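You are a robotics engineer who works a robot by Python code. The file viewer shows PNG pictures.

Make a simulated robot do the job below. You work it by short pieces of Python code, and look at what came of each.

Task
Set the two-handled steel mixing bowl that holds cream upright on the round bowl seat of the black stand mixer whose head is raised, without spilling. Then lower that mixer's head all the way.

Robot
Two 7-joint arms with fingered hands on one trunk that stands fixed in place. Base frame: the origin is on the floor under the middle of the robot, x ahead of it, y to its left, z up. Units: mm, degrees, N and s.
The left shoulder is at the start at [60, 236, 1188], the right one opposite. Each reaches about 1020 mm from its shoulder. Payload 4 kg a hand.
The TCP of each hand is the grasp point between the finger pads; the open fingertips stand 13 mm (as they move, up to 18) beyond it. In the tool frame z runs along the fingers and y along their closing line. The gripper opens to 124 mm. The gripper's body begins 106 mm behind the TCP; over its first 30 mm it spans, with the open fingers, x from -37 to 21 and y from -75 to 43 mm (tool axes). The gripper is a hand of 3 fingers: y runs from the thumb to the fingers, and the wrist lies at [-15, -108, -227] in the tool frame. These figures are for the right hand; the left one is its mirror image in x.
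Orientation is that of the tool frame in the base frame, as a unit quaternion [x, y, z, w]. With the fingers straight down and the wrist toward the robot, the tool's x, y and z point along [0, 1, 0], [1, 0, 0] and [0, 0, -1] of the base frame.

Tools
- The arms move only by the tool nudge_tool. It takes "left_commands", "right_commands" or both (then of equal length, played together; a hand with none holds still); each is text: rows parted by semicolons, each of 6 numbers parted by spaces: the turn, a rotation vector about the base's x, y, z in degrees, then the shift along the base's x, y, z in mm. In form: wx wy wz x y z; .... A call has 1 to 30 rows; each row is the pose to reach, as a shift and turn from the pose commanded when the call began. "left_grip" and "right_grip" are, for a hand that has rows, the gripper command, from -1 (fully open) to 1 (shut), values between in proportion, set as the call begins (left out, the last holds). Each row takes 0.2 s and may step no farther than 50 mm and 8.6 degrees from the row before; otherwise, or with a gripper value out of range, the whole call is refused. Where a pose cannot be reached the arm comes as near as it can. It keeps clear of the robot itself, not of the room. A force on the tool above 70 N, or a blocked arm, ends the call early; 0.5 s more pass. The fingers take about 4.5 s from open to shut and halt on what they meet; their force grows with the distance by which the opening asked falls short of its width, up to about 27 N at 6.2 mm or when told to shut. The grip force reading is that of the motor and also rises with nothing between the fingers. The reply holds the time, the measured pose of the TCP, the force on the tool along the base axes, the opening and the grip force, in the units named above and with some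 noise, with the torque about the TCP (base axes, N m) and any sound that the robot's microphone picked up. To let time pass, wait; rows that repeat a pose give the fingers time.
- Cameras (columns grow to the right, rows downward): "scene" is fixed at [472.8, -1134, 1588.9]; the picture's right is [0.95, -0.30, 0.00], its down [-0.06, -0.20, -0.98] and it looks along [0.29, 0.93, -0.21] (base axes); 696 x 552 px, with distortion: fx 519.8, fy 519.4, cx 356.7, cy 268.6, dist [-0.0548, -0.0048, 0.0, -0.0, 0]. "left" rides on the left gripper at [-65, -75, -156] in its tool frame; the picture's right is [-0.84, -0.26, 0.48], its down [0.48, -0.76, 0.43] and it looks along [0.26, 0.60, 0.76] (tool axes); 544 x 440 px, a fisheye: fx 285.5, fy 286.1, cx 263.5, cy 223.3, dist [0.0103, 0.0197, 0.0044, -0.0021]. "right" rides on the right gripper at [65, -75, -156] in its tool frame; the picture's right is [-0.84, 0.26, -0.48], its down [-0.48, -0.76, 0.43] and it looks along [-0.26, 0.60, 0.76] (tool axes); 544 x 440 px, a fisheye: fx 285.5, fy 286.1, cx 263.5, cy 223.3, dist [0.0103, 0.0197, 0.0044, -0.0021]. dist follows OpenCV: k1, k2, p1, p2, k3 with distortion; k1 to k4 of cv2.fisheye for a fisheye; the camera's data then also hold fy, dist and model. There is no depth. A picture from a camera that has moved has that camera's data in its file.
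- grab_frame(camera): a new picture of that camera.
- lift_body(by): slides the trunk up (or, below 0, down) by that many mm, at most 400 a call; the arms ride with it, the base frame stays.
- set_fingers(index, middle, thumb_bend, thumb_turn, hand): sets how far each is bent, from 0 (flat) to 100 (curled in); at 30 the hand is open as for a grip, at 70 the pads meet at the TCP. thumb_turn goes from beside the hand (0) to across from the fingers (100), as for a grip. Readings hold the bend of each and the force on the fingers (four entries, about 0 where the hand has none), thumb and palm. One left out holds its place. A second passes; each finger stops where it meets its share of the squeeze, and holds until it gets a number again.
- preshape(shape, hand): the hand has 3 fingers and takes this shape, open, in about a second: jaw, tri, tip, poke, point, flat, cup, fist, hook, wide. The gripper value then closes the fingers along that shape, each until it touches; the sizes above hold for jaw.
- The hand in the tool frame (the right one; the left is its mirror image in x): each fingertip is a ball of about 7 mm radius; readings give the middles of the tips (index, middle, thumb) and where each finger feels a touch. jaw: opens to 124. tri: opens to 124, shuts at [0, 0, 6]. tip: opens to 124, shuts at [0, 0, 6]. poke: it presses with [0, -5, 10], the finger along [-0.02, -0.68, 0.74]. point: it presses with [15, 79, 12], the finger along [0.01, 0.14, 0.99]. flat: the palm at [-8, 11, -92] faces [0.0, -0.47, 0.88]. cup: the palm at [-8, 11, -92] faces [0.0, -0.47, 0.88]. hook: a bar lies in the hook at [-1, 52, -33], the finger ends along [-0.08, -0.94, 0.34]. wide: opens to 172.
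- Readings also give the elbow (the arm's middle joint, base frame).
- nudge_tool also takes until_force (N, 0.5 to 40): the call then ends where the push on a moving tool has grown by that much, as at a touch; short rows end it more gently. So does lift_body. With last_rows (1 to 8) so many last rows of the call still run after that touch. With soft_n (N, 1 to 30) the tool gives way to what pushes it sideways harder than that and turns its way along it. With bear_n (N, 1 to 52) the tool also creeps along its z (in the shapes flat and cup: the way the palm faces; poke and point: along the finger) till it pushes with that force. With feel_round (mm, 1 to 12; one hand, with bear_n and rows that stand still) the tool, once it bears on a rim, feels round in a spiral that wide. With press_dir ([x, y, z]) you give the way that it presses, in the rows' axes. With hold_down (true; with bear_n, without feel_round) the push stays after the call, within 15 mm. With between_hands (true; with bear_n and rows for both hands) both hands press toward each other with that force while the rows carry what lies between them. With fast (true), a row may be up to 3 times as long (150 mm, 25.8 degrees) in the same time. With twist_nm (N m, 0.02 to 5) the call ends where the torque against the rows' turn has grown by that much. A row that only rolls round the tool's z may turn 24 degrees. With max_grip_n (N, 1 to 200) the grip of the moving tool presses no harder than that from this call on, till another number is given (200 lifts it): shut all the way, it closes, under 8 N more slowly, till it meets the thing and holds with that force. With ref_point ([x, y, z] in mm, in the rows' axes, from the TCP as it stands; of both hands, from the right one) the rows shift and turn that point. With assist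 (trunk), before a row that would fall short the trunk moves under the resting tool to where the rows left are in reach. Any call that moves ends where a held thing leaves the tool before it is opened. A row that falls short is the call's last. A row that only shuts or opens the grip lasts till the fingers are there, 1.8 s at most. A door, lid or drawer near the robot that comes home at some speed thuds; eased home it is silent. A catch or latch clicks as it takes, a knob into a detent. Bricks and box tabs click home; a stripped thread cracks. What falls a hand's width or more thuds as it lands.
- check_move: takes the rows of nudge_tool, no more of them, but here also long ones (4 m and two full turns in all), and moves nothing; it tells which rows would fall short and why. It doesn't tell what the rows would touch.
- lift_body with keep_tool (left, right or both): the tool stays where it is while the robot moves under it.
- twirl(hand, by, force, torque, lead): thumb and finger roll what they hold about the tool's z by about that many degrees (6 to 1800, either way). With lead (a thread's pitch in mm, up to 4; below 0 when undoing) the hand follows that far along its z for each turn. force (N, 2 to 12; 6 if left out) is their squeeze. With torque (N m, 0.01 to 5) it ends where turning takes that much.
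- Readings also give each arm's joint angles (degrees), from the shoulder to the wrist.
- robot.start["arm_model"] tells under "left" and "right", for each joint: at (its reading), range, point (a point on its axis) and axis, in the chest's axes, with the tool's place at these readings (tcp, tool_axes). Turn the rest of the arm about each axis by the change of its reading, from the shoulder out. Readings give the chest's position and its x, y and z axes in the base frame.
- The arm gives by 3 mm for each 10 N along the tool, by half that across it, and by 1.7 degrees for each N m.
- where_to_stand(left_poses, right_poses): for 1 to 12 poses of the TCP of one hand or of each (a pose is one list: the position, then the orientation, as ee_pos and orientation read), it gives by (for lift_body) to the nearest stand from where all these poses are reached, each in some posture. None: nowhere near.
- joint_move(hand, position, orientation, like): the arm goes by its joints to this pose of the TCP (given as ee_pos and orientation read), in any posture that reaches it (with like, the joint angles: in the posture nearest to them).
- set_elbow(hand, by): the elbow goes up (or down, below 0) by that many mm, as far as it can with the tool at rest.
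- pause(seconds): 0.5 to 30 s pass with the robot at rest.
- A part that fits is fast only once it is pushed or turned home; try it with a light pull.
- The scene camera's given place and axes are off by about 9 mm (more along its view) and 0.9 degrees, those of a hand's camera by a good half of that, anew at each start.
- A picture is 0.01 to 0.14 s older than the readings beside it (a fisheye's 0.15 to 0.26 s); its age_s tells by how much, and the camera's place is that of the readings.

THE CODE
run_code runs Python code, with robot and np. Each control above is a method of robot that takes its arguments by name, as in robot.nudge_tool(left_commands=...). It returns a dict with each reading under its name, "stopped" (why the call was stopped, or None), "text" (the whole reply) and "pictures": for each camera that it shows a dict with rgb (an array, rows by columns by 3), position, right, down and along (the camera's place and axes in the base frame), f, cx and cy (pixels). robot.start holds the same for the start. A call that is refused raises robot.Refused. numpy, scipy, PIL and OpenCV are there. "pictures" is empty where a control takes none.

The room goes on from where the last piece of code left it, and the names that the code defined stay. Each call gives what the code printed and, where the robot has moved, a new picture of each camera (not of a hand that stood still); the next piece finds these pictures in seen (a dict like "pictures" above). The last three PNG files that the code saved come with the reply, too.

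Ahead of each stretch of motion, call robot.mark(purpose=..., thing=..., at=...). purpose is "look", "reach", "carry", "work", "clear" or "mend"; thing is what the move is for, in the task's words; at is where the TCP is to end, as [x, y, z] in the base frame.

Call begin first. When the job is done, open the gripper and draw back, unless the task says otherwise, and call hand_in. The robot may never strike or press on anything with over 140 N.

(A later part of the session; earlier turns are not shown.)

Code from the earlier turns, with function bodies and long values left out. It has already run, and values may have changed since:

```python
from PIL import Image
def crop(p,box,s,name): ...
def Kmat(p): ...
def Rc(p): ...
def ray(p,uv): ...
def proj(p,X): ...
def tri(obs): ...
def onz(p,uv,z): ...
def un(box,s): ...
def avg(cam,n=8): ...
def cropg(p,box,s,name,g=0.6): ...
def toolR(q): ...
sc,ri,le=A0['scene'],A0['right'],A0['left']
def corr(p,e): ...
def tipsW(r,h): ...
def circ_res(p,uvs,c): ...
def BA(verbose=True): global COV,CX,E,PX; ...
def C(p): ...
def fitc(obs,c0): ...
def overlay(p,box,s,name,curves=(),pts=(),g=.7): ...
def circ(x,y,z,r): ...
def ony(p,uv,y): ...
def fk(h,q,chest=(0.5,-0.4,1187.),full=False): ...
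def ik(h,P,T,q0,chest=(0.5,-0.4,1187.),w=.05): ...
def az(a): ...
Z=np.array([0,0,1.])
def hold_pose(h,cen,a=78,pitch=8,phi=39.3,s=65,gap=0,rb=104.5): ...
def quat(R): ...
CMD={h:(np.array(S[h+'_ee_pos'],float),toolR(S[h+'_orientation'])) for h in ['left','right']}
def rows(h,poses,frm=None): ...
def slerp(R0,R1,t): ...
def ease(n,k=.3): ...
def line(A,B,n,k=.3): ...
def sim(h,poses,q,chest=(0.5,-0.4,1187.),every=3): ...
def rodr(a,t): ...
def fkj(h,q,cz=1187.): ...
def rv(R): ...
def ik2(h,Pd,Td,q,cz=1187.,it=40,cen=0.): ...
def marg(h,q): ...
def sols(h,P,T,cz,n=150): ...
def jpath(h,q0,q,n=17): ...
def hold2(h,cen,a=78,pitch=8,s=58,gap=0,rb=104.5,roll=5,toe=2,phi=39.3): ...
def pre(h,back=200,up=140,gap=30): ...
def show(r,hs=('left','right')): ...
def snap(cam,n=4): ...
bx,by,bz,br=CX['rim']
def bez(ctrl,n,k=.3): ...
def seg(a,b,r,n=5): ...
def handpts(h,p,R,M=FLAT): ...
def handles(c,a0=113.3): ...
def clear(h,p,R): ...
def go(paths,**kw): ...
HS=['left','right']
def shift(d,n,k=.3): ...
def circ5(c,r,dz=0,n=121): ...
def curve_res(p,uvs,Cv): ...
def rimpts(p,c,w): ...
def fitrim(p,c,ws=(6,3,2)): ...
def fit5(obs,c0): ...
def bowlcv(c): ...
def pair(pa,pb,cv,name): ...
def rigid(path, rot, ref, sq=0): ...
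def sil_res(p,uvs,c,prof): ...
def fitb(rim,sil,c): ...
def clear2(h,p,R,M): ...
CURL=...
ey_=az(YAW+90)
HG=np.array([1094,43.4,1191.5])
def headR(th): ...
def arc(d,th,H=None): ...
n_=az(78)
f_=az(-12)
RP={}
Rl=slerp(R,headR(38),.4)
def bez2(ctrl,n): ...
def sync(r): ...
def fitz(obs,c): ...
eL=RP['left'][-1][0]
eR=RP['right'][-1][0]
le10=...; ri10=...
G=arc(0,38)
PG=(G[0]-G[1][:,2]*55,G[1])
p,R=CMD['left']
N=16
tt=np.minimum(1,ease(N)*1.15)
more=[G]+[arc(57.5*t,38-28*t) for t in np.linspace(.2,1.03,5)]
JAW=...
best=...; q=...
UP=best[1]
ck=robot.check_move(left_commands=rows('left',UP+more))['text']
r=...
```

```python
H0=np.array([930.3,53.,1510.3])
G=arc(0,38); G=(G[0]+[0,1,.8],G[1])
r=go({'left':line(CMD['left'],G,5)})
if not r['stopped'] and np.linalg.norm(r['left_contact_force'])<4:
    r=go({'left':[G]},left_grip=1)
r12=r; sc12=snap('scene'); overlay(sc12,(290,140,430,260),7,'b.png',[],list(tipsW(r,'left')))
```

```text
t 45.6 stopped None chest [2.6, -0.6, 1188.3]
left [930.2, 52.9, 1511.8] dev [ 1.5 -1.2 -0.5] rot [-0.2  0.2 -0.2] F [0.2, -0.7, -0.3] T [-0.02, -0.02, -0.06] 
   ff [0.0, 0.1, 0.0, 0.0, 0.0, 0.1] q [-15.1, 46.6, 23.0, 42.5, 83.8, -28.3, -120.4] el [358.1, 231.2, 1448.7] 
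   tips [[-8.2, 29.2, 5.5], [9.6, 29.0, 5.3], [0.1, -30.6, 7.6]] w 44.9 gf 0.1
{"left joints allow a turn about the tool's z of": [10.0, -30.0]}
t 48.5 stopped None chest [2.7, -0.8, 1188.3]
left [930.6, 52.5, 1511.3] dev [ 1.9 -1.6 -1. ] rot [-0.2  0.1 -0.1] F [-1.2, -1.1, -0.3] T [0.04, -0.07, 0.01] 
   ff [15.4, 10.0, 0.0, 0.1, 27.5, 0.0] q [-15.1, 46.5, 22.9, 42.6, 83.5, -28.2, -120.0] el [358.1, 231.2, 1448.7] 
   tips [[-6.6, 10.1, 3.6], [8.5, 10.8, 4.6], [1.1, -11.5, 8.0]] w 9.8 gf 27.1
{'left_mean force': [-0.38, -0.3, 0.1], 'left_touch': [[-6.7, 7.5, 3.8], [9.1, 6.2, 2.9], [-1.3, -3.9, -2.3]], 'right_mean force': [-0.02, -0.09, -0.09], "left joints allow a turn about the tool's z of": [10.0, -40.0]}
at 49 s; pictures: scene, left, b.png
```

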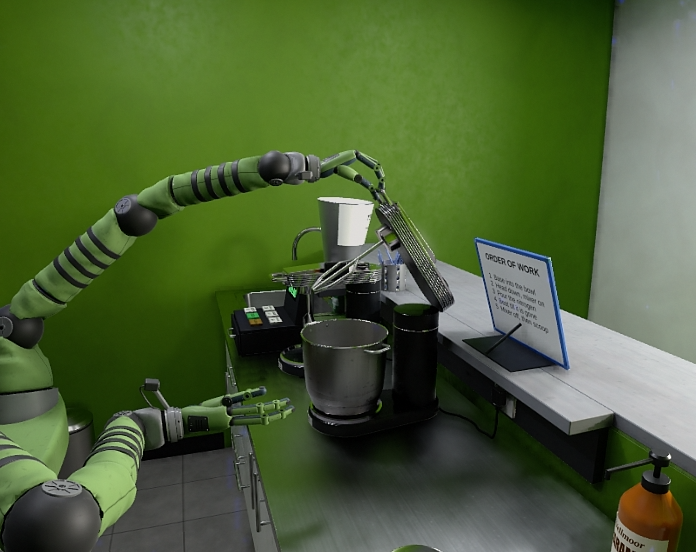

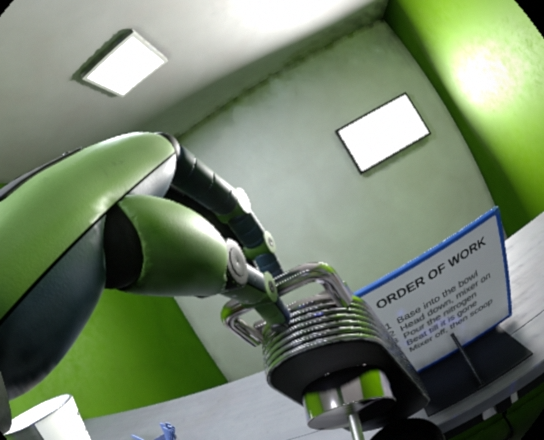

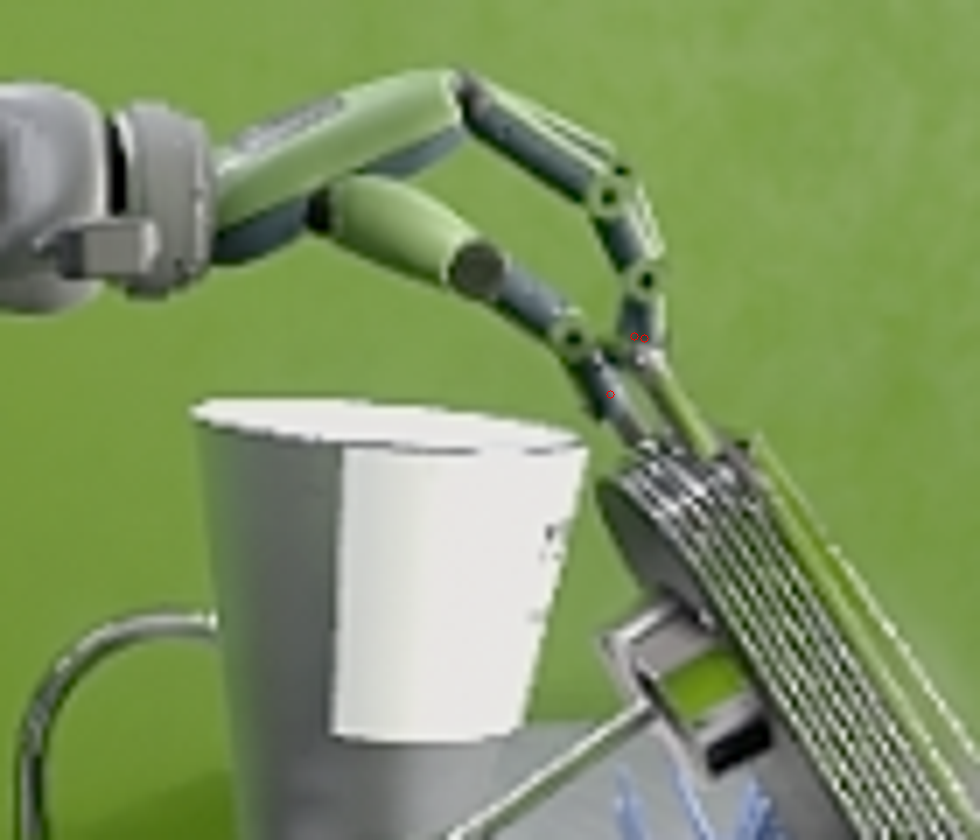

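```python
P0h=CMD['left'][0].copy()
def arc2(d): return HG+rodr(ey_,-np.radians(d))@(P0h-HG),headR(38-35*d/57.5)
robot.mark(purpose='work',thing="mixer's head",at=[round(float(v)) for v in arc2(57.5)[0]])
print(robot.check_move(left_commands=rows('left',[arc2(d) for d in np.linspace(3,60,20)]))['text'])
r=go({'left':[arc2(d) for d in np.linspace(.75,6,8)]},until_force=22)
def fr(r):
    v=np.array(r['left_ee_pos'])-HG; v-=ey_*(v@ey_); u=v/np.linalg.norm(v); F=np.array(r['left_contact_force']); v0=P0h-HG
    print('angle',np.degrees(np.arccos(u@v0/np.linalg.norm(v0))).round(1),'radius',np.linalg.norm(v).round(1),'F radial %.1f, resisting %.1f'%(F@u,F@np.cross(ey_,u)))
fr(r12);fr(r)
```

```text
every row is in reach
left fingertips at the last pose, as now bent (base frame): [[738.0, 56.0, 1218.0], [740.0, 72.0, 1219.0], [742.0, 64.0, 1196.0]]
t 50.7 stopped None chest [3.6, -1.1, 1187.6]
left [897.3, 55.7, 1491.7] dev [ 1.2 -0.1 -1.6] rot [ 0.1 -0.1 -0.1] F [1.8, -2.5, -0.2] T [-0.01, -0.07, 0.05] 
   ff [15.4, 10.2, 0.0, 0.1, 28.1, 0.0] q [-13.8, 37.5, 18.5, 63.1, 57.7, -28.7, -87.4] el [323.0, 263.1, 1490.9] 
   tips [[-8.9, 9.6, 4.8], [8.9, 9.7, 5.0], [-0.2, -11.6, 7.2]] w 8.4 gf 27.2
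{'left_touch': [[-9.0, 7.4, 3.0], [8.5, 6.4, 3.0], [-0.7, -3.5, -2.6]], "left joints allow a turn about the tool's z of": [20.0, -70.0]}
angle 0.4 radius 359.2 F radial 0.3, resisting -1.2
angle 6.0 radius 359.1 F radial -1.2, resisting 1.5
at 51 s; pictures: scene, left
```

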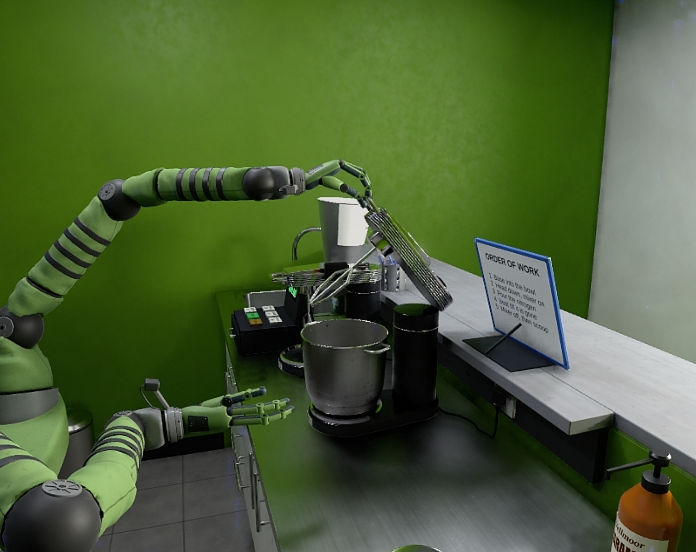

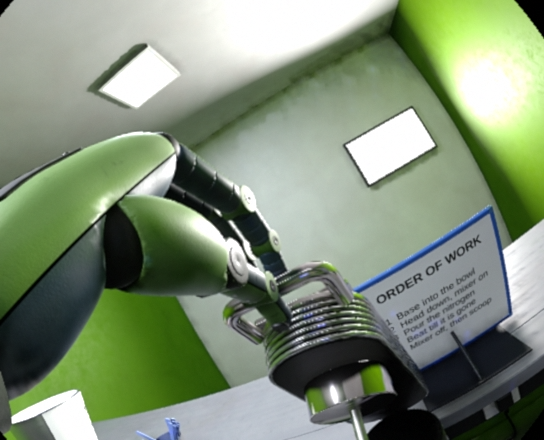

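```python
r=go({'left':[arc2(6+45*t) for t in ease(24,.2)]}); fr(r)
sc13,ri13=snap('scene'),snap('right'); cropg(sc13,(260,240,470,445),6,'a.png',.65)
```

```text
t 55.8 stopped None chest [3.3, -1.1, 1187.6]
left [739.9, 63.0, 1263.4] dev [-1.1 -0.9 -1.3] rot [-0.2  0.2 -0.1] F [-3.0, -4.7, -5.2] T [0.03, -0.08, -0.03] 
   ff [11.9, 9.7, 0.1, 0.1, 32.2, 0.1] q [0.5, 42.1, 21.1, 118.3, -4.9, -95.0, -35.8] el [354.9, 318.6, 1446.3] 
   tips [[-8.8, 8.4, 3.9], [8.0, 8.8, 4.5], [0.1, -15.3, 7.7]] w 9.0 gf 26.5
{'left_touch': [[-8.6, 4.6, 3.0], [9.4, 4.6, 3.2], [-0.1, -7.1, -0.6]], "left joints allow a turn about the tool's z of": [360.0, -320.0]}
angle 51.2 radius 361.9 F radial 1.7, resisting -5.6
at 56 s; pictures: scene, left, a.png
```

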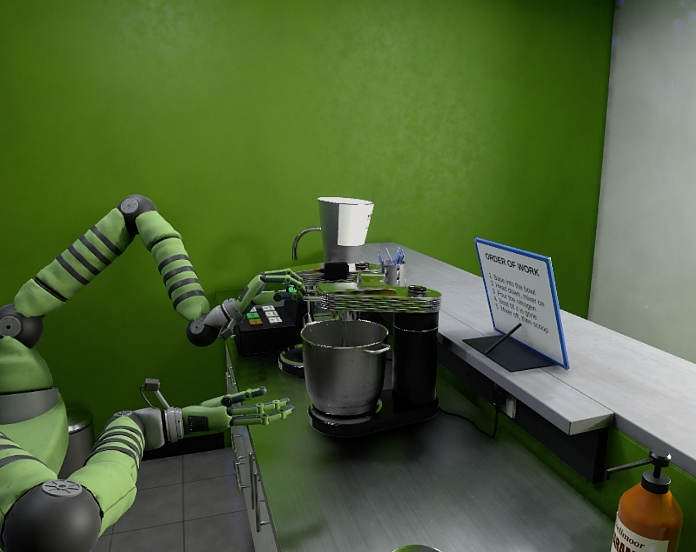

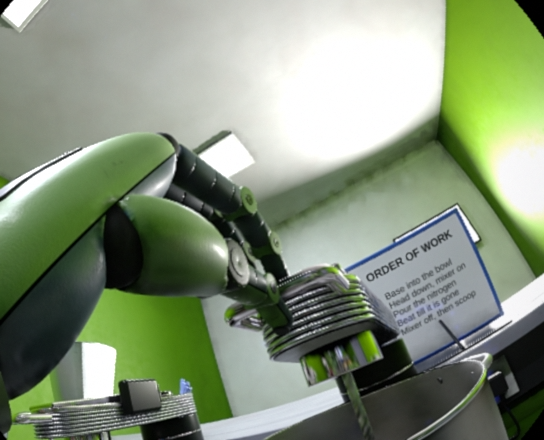

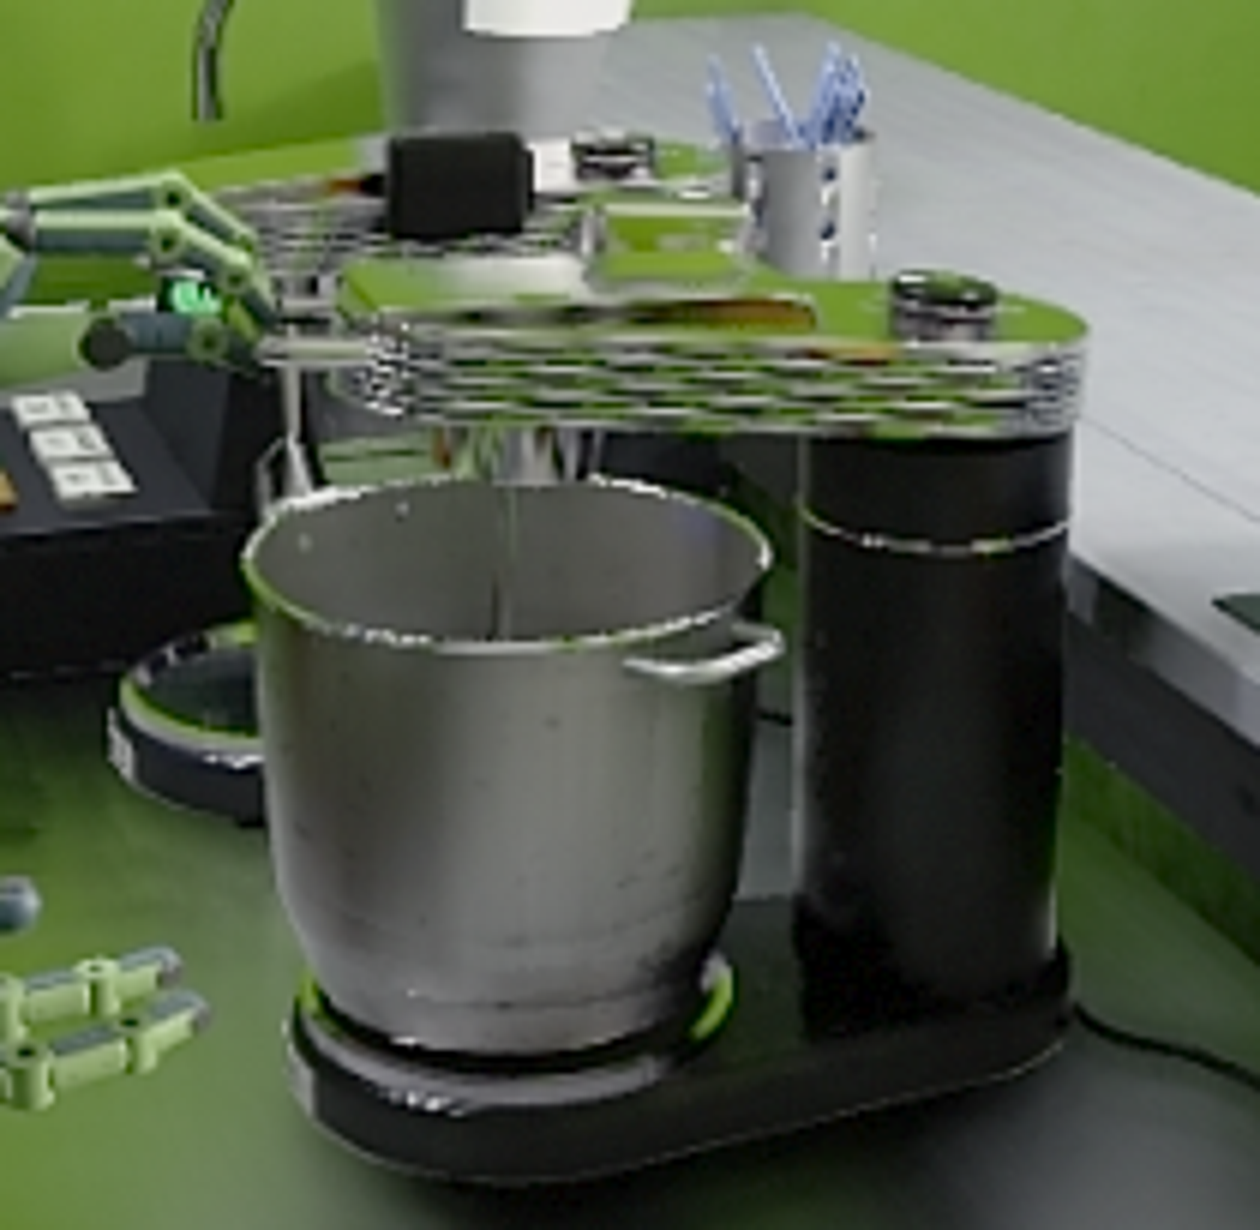

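```python
ds=np.r_[np.linspace(51.75,56.25,7),np.arange(56.65,60.6,.4)]
r=go({'left':[(arc2(d)[0]+[0,-min(2,.4*(i+1)),0],arc2(d)[1]) for i,d in enumerate(ds)]},until_force=14); fr(r); print(r['text'][:300])
r14=r; sc14,ri14,le14=snap('scene'),snap('right'),snap('left'); cropg(sc14,(260,240,470,445),6,'a.png',.65); cropg(ri14,(40,200,340,440),4,'b.png',.55)
```

```text
t 59.1 stopped stopped in row 14 (left hand): the force on the tool changed by as much as was asked; the commanded pose now lies on the row's line, as far along as the tool got chest [2.4, -1.7, 1188.1]
left [734.4, 61.6, 1227.3] dev [ 0.5 -0.7 20.4] rot [-0.1  0.2  0.1] F [0.0, -0.9, 2.7] T [0.08, -0.06, -0.03] 
   ff [14.8, 13.1, 0.0, 0.0, 25.9, 0.0] q [0.0, 49.1, 17.5, 116.7, -11.2, -104.9, -35.5] el [385.1, 303.8, 1407.8] 
   tips [[-5.8, 11.8, 5.2], [10.1, 11.4, 4.7], [1.5, -9.6, 7.4]] w 10.3 gf 27.2
{'left_touch': [[-6.4, 7.6, 4.3], [10.0, 8.0, 4.2], [0.2, -3.3, 0.8]], "left joints allow a turn about the tool's z of": [280.0, -310.0], 'heard': 'click', 'stopped in row 14 (left hand)': "the force on the tool changed by as much as was asked; the commanded pose now lies on the row's line, as far along as the tool got"}
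STOPPED stopped in row 14 (left hand): the force on the tool changed by as much as was asked; the commanded pose now lies on the row's line, as far along as the tool got
angle 57.0 radius 361.8 F radial 0.2, resisting 2.7
time_s: 59.1
left_ee_pos: [734.4, 61.6, 1227.3]
left_orientation: [0.519, 0.494, 0.48, 0.506]
left_contact_force: [0.0, -0.9, 2.7]
left_torque: [0.08, -0.06, -0.03]
left_width: 10.3
left_grip_force: 27.2
left_shape: jaw
left_bend: [67.0, 67.0, 73.0, 100.0]
left_finger forces: [14.8, 13.1, 0.0, 0.0,
at 59 s; pictures: scene, left, a.png, b.png
```

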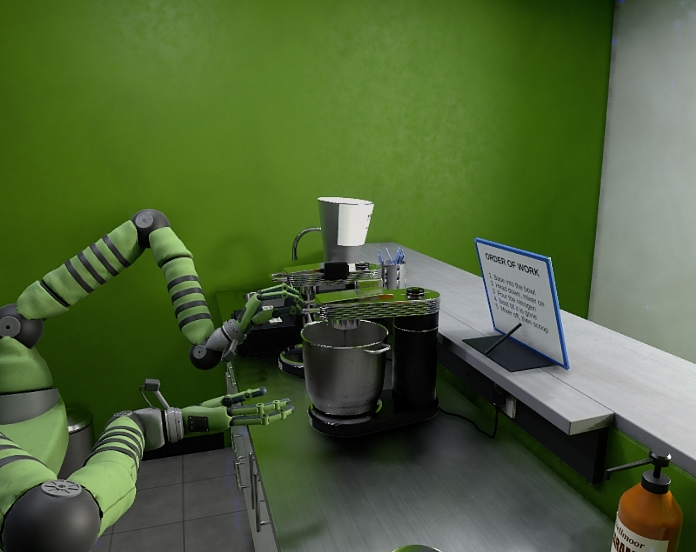

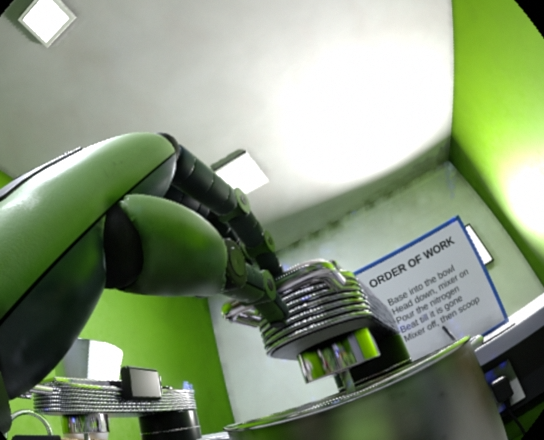

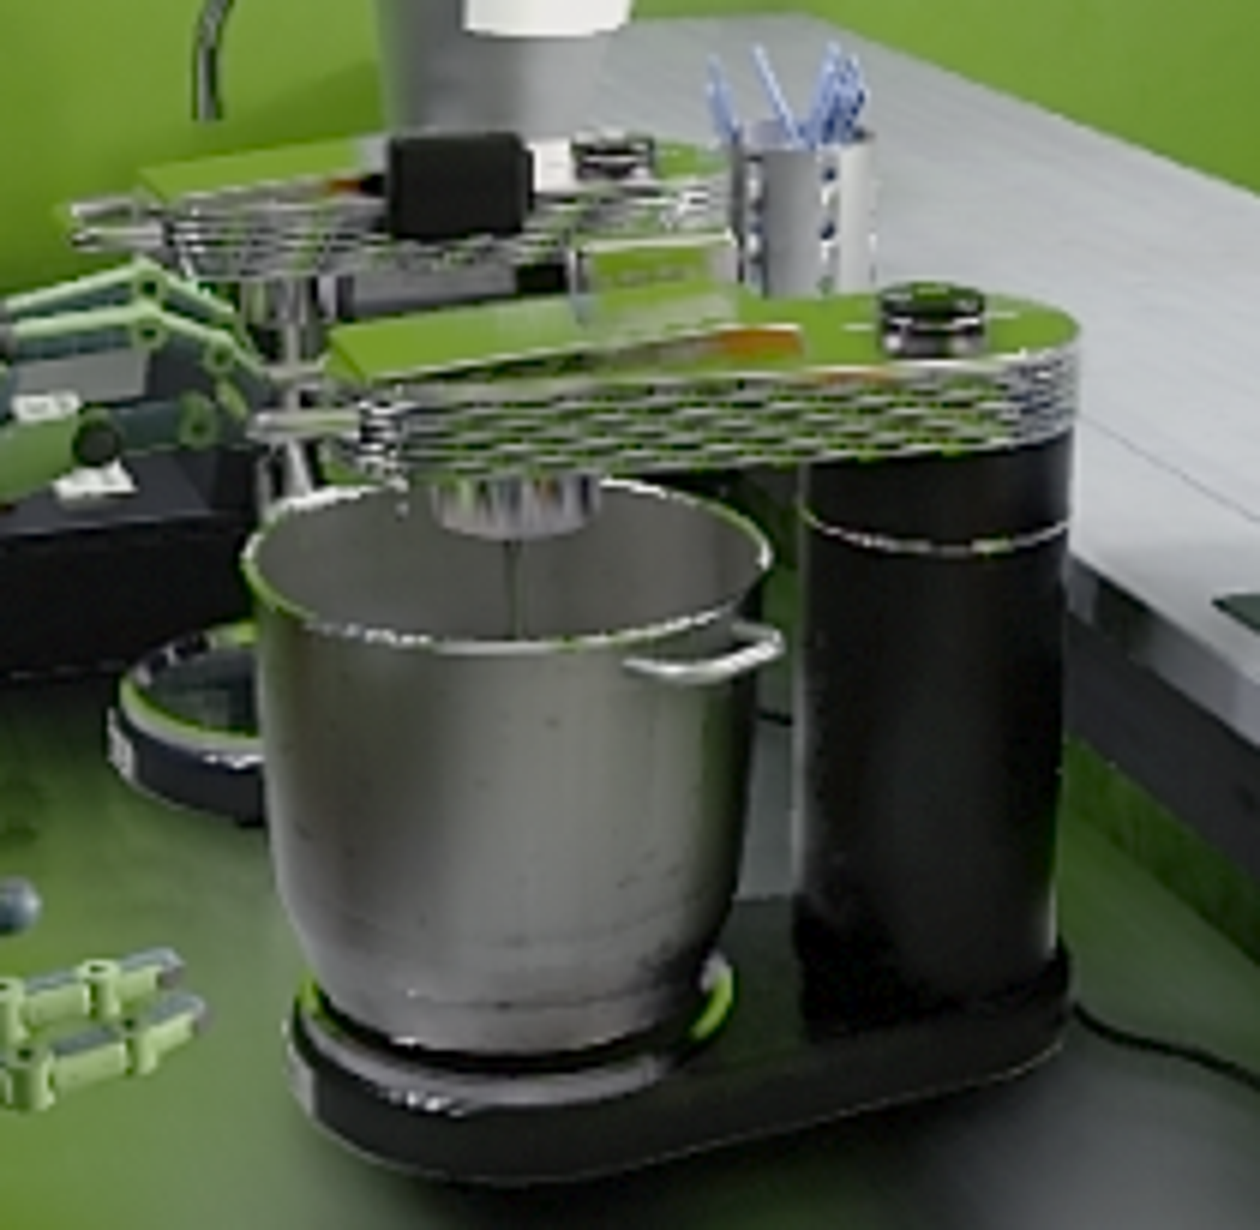

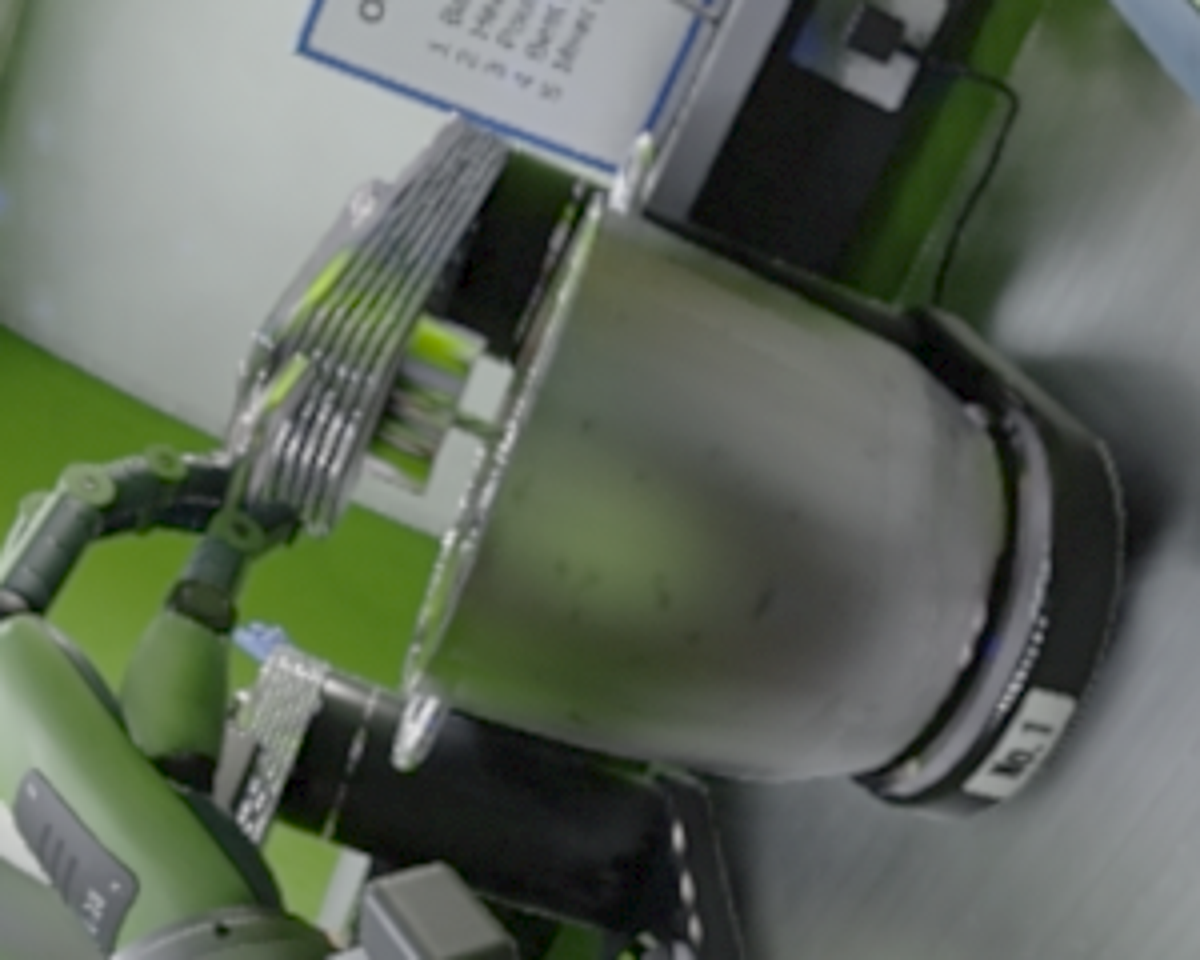

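```python
CMD['left']=(np.array(r14['left_ee_pos'],float),toolR(r14['left_orientation']))
p,R=CMD['left']; e=p+[-135,60,45]; N=11
tt=np.r_[0,ease(N-1)]
BK=[(p,R)]+[(x,slerp(R,headR(28),t)) for x,t in zip(bez([p,p+[-60,3,4],p+[-90,10,20],e],N),tt)]
ck=robot.check_move(left_commands=rows('left',BK))['text']; print(ck)
if ck.startswith('every'):
    robot.mark(purpose='clear',thing="mixer's head",at=[round(float(v)) for v in e])
    r=go({'left':BK},left_grip=-1)
    sc15,ri15,le15=snap('scene'),snap('right'),snap('left')
    overlay(sc15,(260,240,470,445),6,'a.png',[circ(846.6,57,1156.1,br)],[[735,62+34,1226],[732,62-34,1226]],g=.65)
    d=np.abs(sc15['rgb'].astype(int)-sc['rgb'].astype(int)).max(2); Image.fromarray(np.clip(d*4,0,255).astype(np.uint8)).save('b.png')
```

```text
every row is in reach
left fingertips at the last pose, as now bent (base frame): [[612.0, 115.0, 1279.0], [612.0, 131.0, 1279.0], [603.0, 122.0, 1258.0]]
t 67.5 stopped None chest [2.0, -1.4, 1188.4]
left [601.0, 120.6, 1270.5] dev [ 1.6 -1.  -1.8] rot [ 0.3  0.7 -0.4] F [0.3, 0.3, -0.1] T [0.01, -0.03, 0.01] 
   ff [0.0, 0.1, 0.1, 0.0, 0.0, 0.0] q [5.2, 13.0, 28.4, 143.4, 16.2, -74.3, -33.2] el [181.4, 359.8, 1544.0] 
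   tips [[-8.3, 68.8, 4.9], [9.2, 68.5, 5.0], [0.0, -68.4, 1.4]] w 117.4 gf 0.1
{"left joints allow a turn about the tool's z of": [90.0, -310.0]}
at 68 s; pictures: scene, left, a.png, b.png
```

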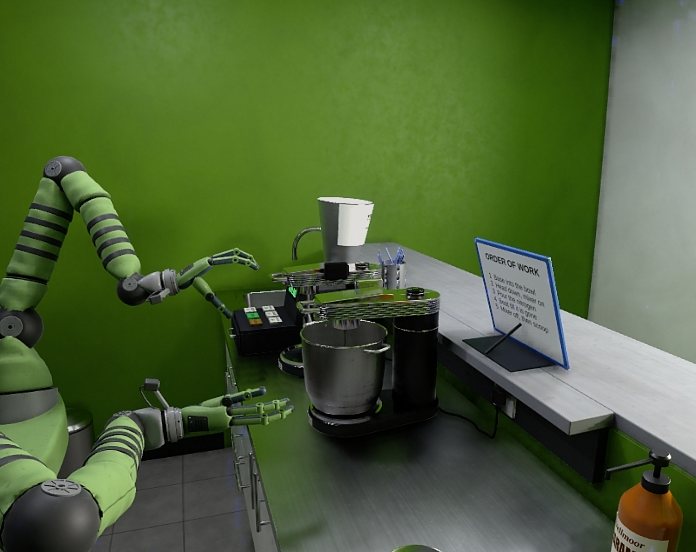

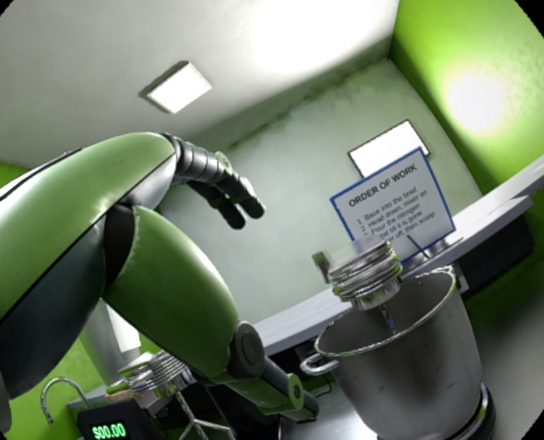

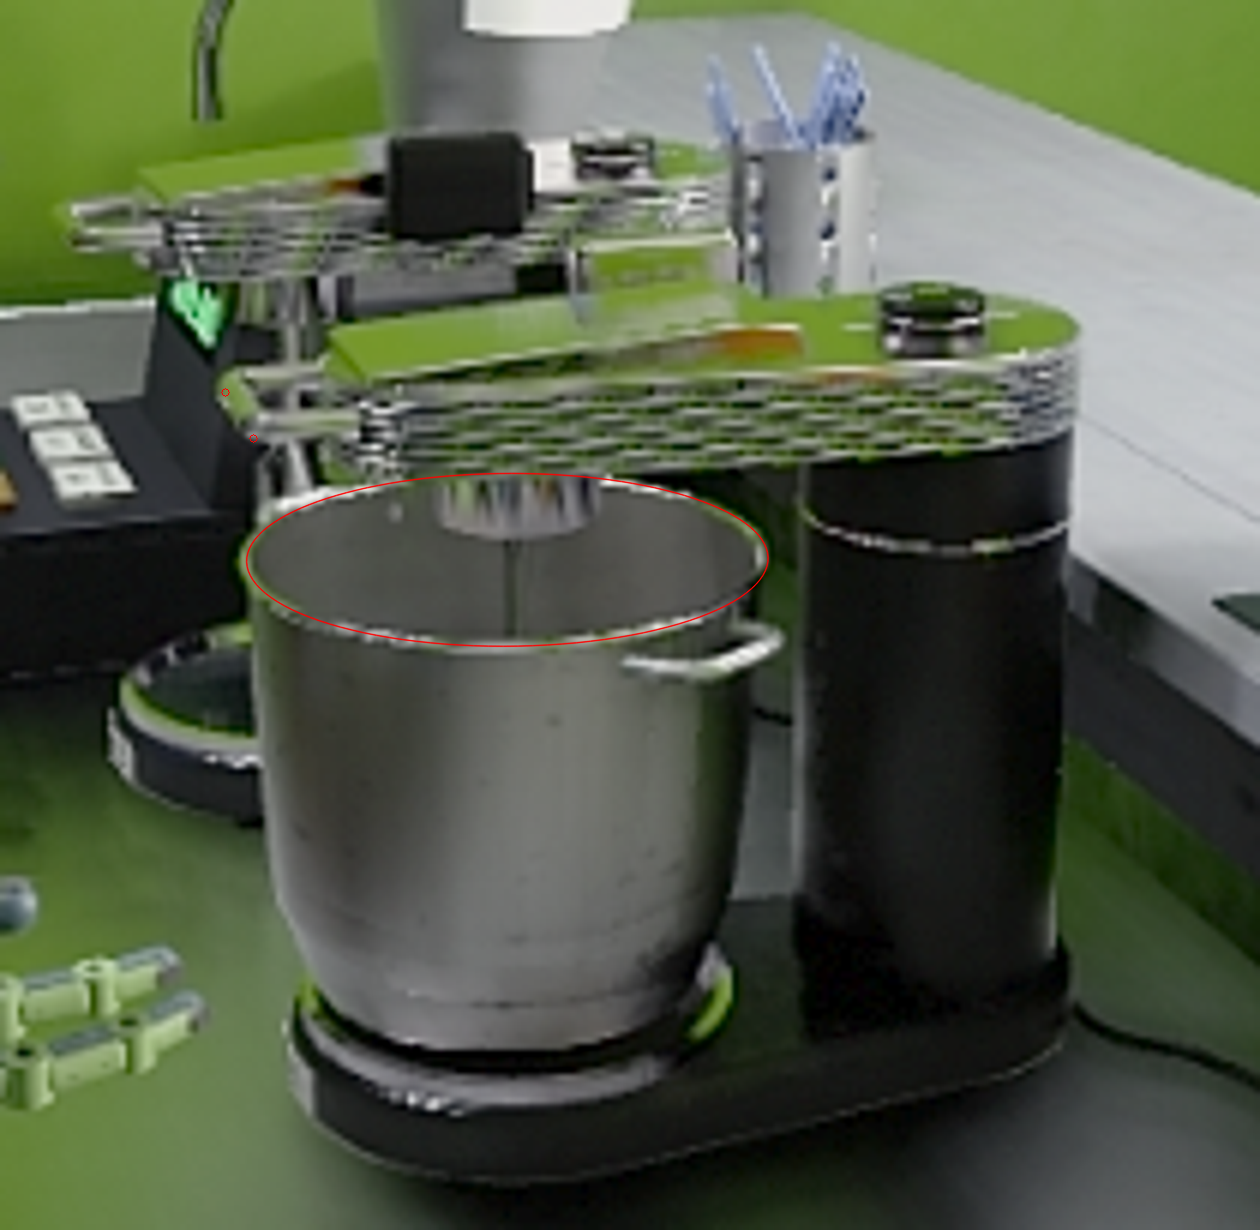

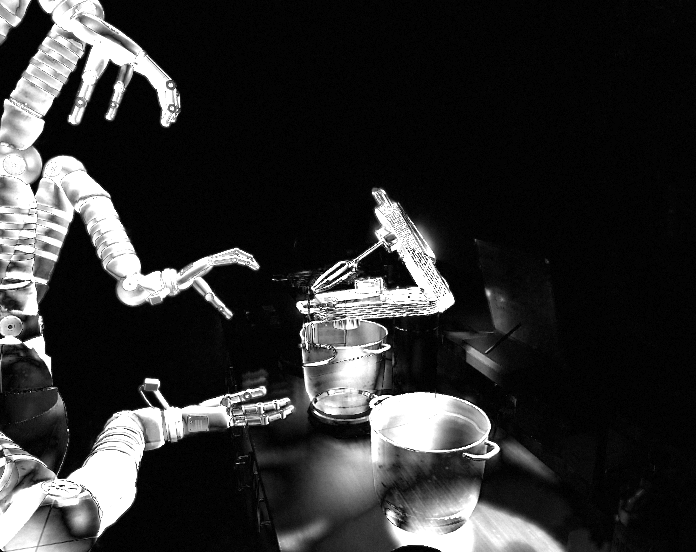

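```python
def ana(pa,pb,box,s,name):
    ga=(255*(pa['rgb'].mean(2)/255.)**.55).astype(np.uint8); gb=(255*(pb['rgb'].mean(2)/255.)**.55).astype(np.uint8)
    crop(np.dstack([ga,gb,gb]),box,s,name)
ana(sc14,sc15,(285,275,450,445),7,'a.png'); ana(ri14,ri15,(80,215,330,420),5,'b.png'); cropg(ri15,(40,200,340,440),4,'c.png',.55)
print(ri14['position'],ri15['position'],r['text'])
```

```text
[ 418.8 -172.6 1173.2] [ 418.6 -172.2 1173.2] time_s: 67.5
left_ee_pos: [601.0, 120.6, 1270.5]
left_orientation: [0.627, 0.589, 0.351, 0.37]
left_contact_force: [0.3, 0.3, -0.1]
left_torque: [0.01, -0.03, 0.01]
left_width: 117.4
left_grip_force: 0.1
left_shape: jaw
left_bend: [30.0, 30.0, 20.0, 98.0]
left_finger forces: [0.0, 0.1, 0.1, 0.0, 0.0, 0.0]
left_fingertips: [[-8.3, 68.8, 4.9], [9.2, 68.5, 5.0], [0.0, -68.4, 1.4]]
left_joint angles: [5.2, 13.0, 28.4, 143.4, 16.2, -74.3, -33.2]
left_elbow: [181.4, 359.8, 1544.0]
right_ee_pos: [586.5, -121.7, 1115.8]
right_orientation: [0.646, 0.226, 0.677, -0.271]
right_contact_force: [0.2, 0.3, -0.7]
right_torque: [-0.01, -0.01, -0.01]
right_width: 45.6
right_grip_force: 0.2
right_shape: fingers
right_bend: [11.0, 13.0, 98.0, 1.0]
right_finger forces: [0.1, 0.0, 0.0, 0.1, 0.0, 0.0]
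right_fingertips: [[10.9, 104.1, -11.4], [-9.3, 107.0, -1.7], [46.6, 80.9, -54.1]]
right_joint angles: [56.0, 73.5, 59.1, 145.6, -19.0, -85.9, 15.1]
right_elbow: [304.9, -551.9, 1171.9]
left joints allow a turn about the tool's z of: [90.0, -310.0]
trunk travel left (down, up): [-551.0, 39.0]
chest position: [2.0, -1.4, 1188.4]
chest axes: [[1.0, 0.0, -0.0017], [0.0, 1.0, 0.0005], [0.0017, -0.0005, 1.0]]
at 68 s; pictures: a.png, b.png, c.png
```

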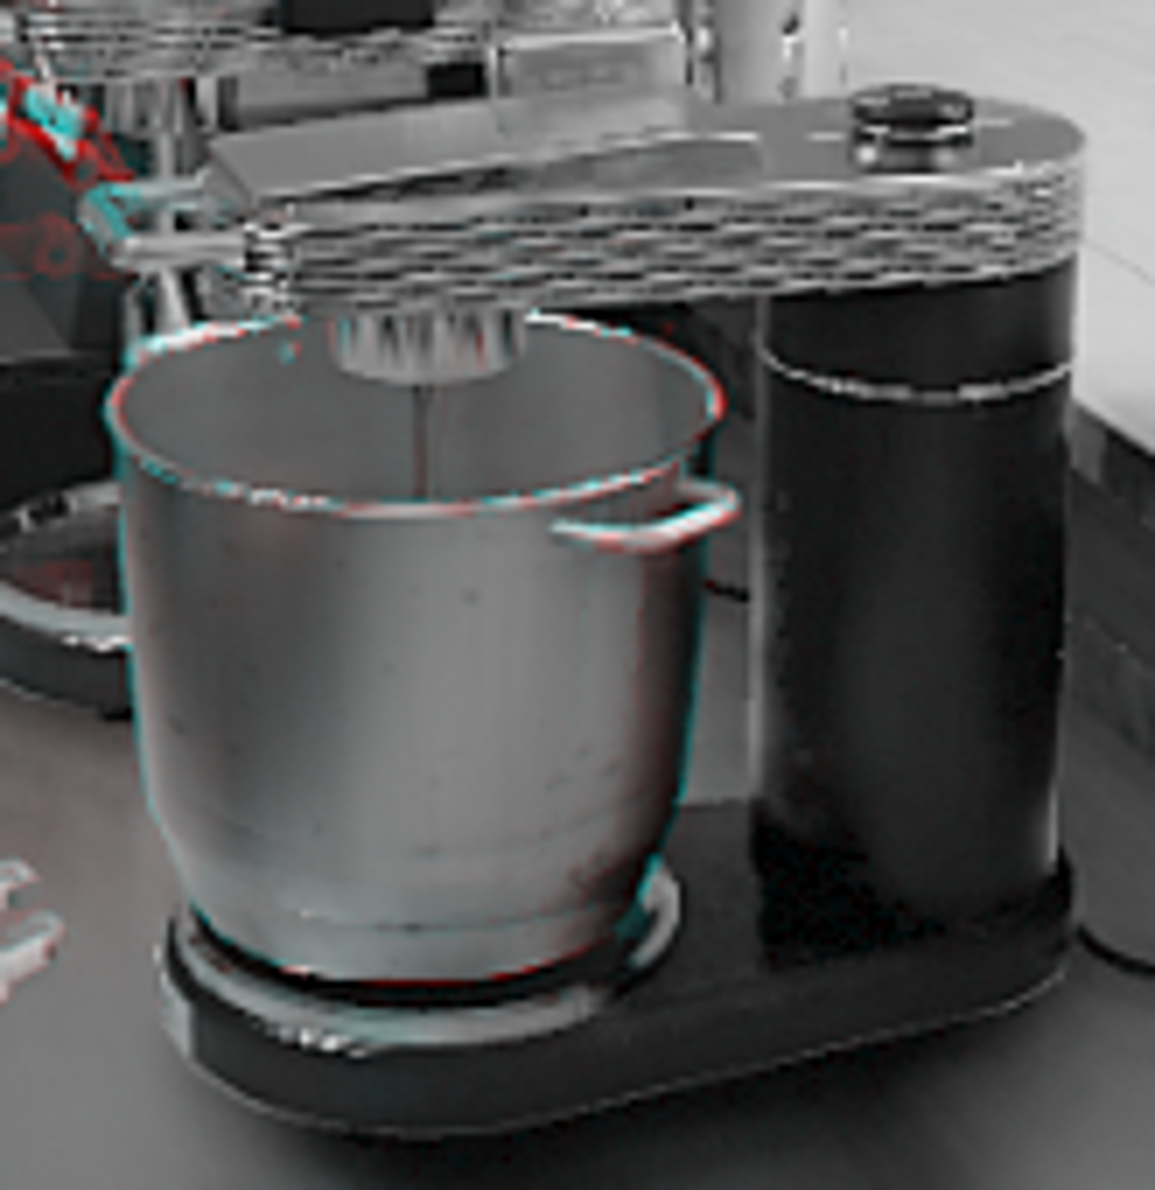

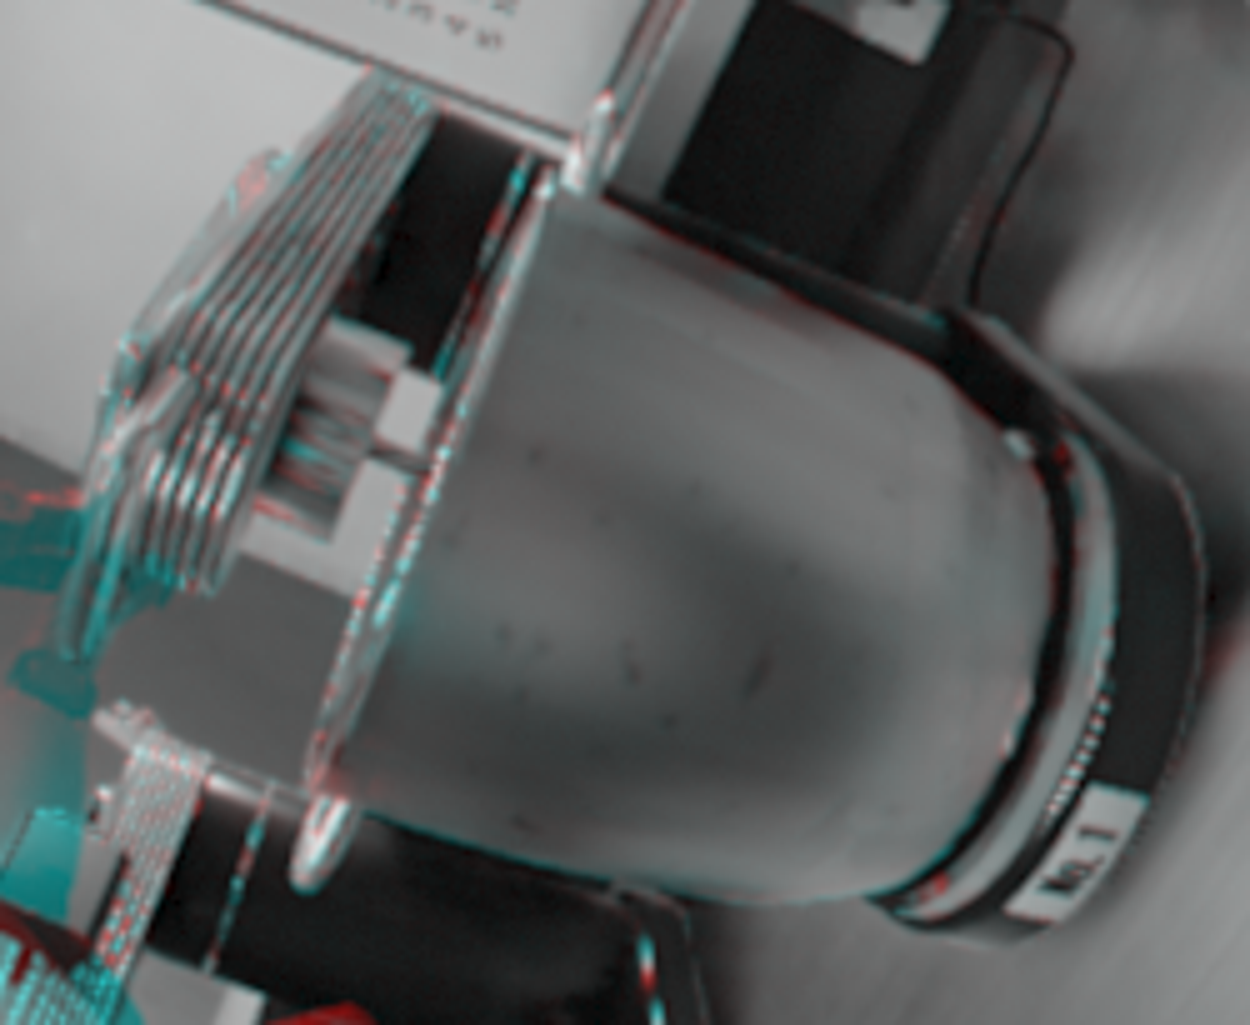

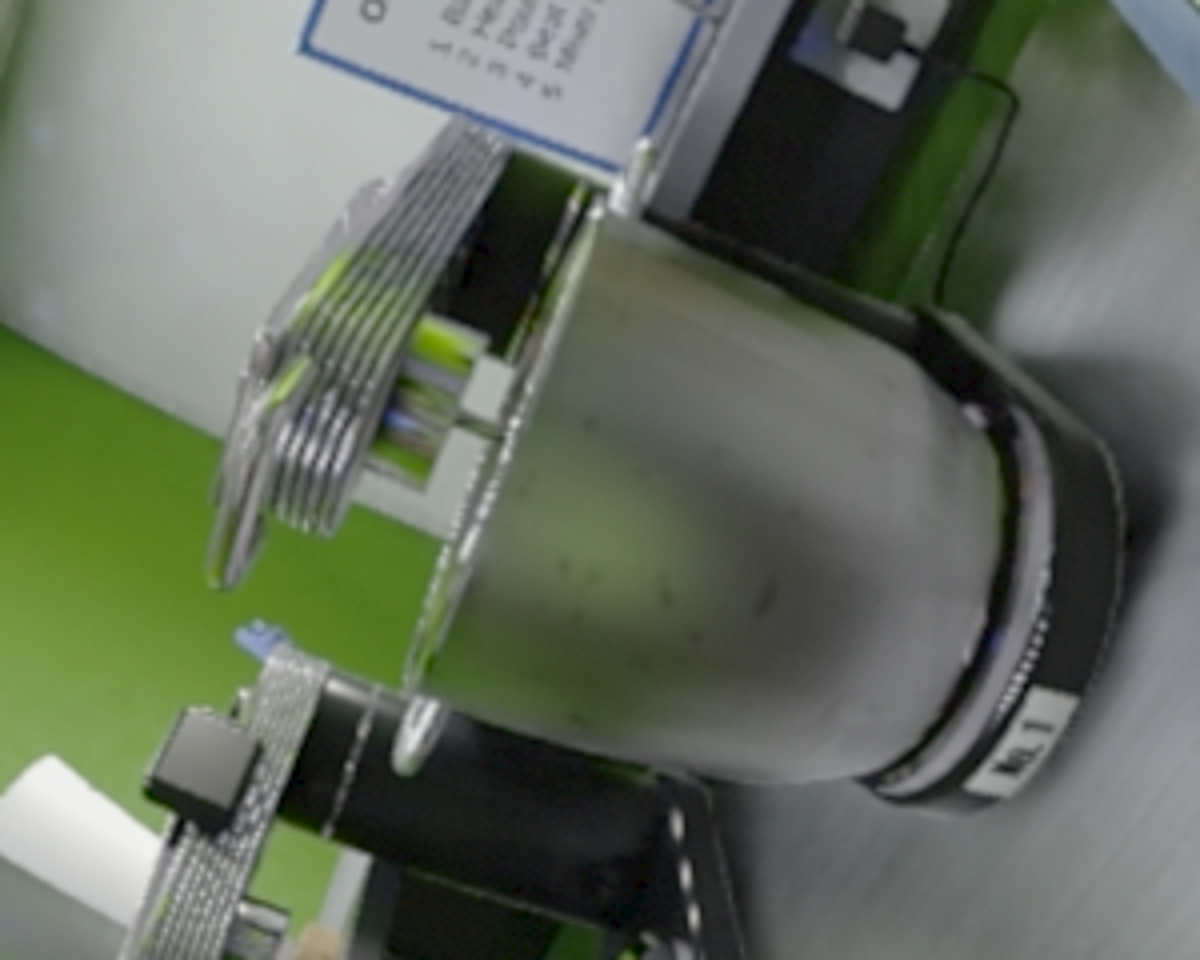

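Request:
hand_in()

```text
Handed in.
```

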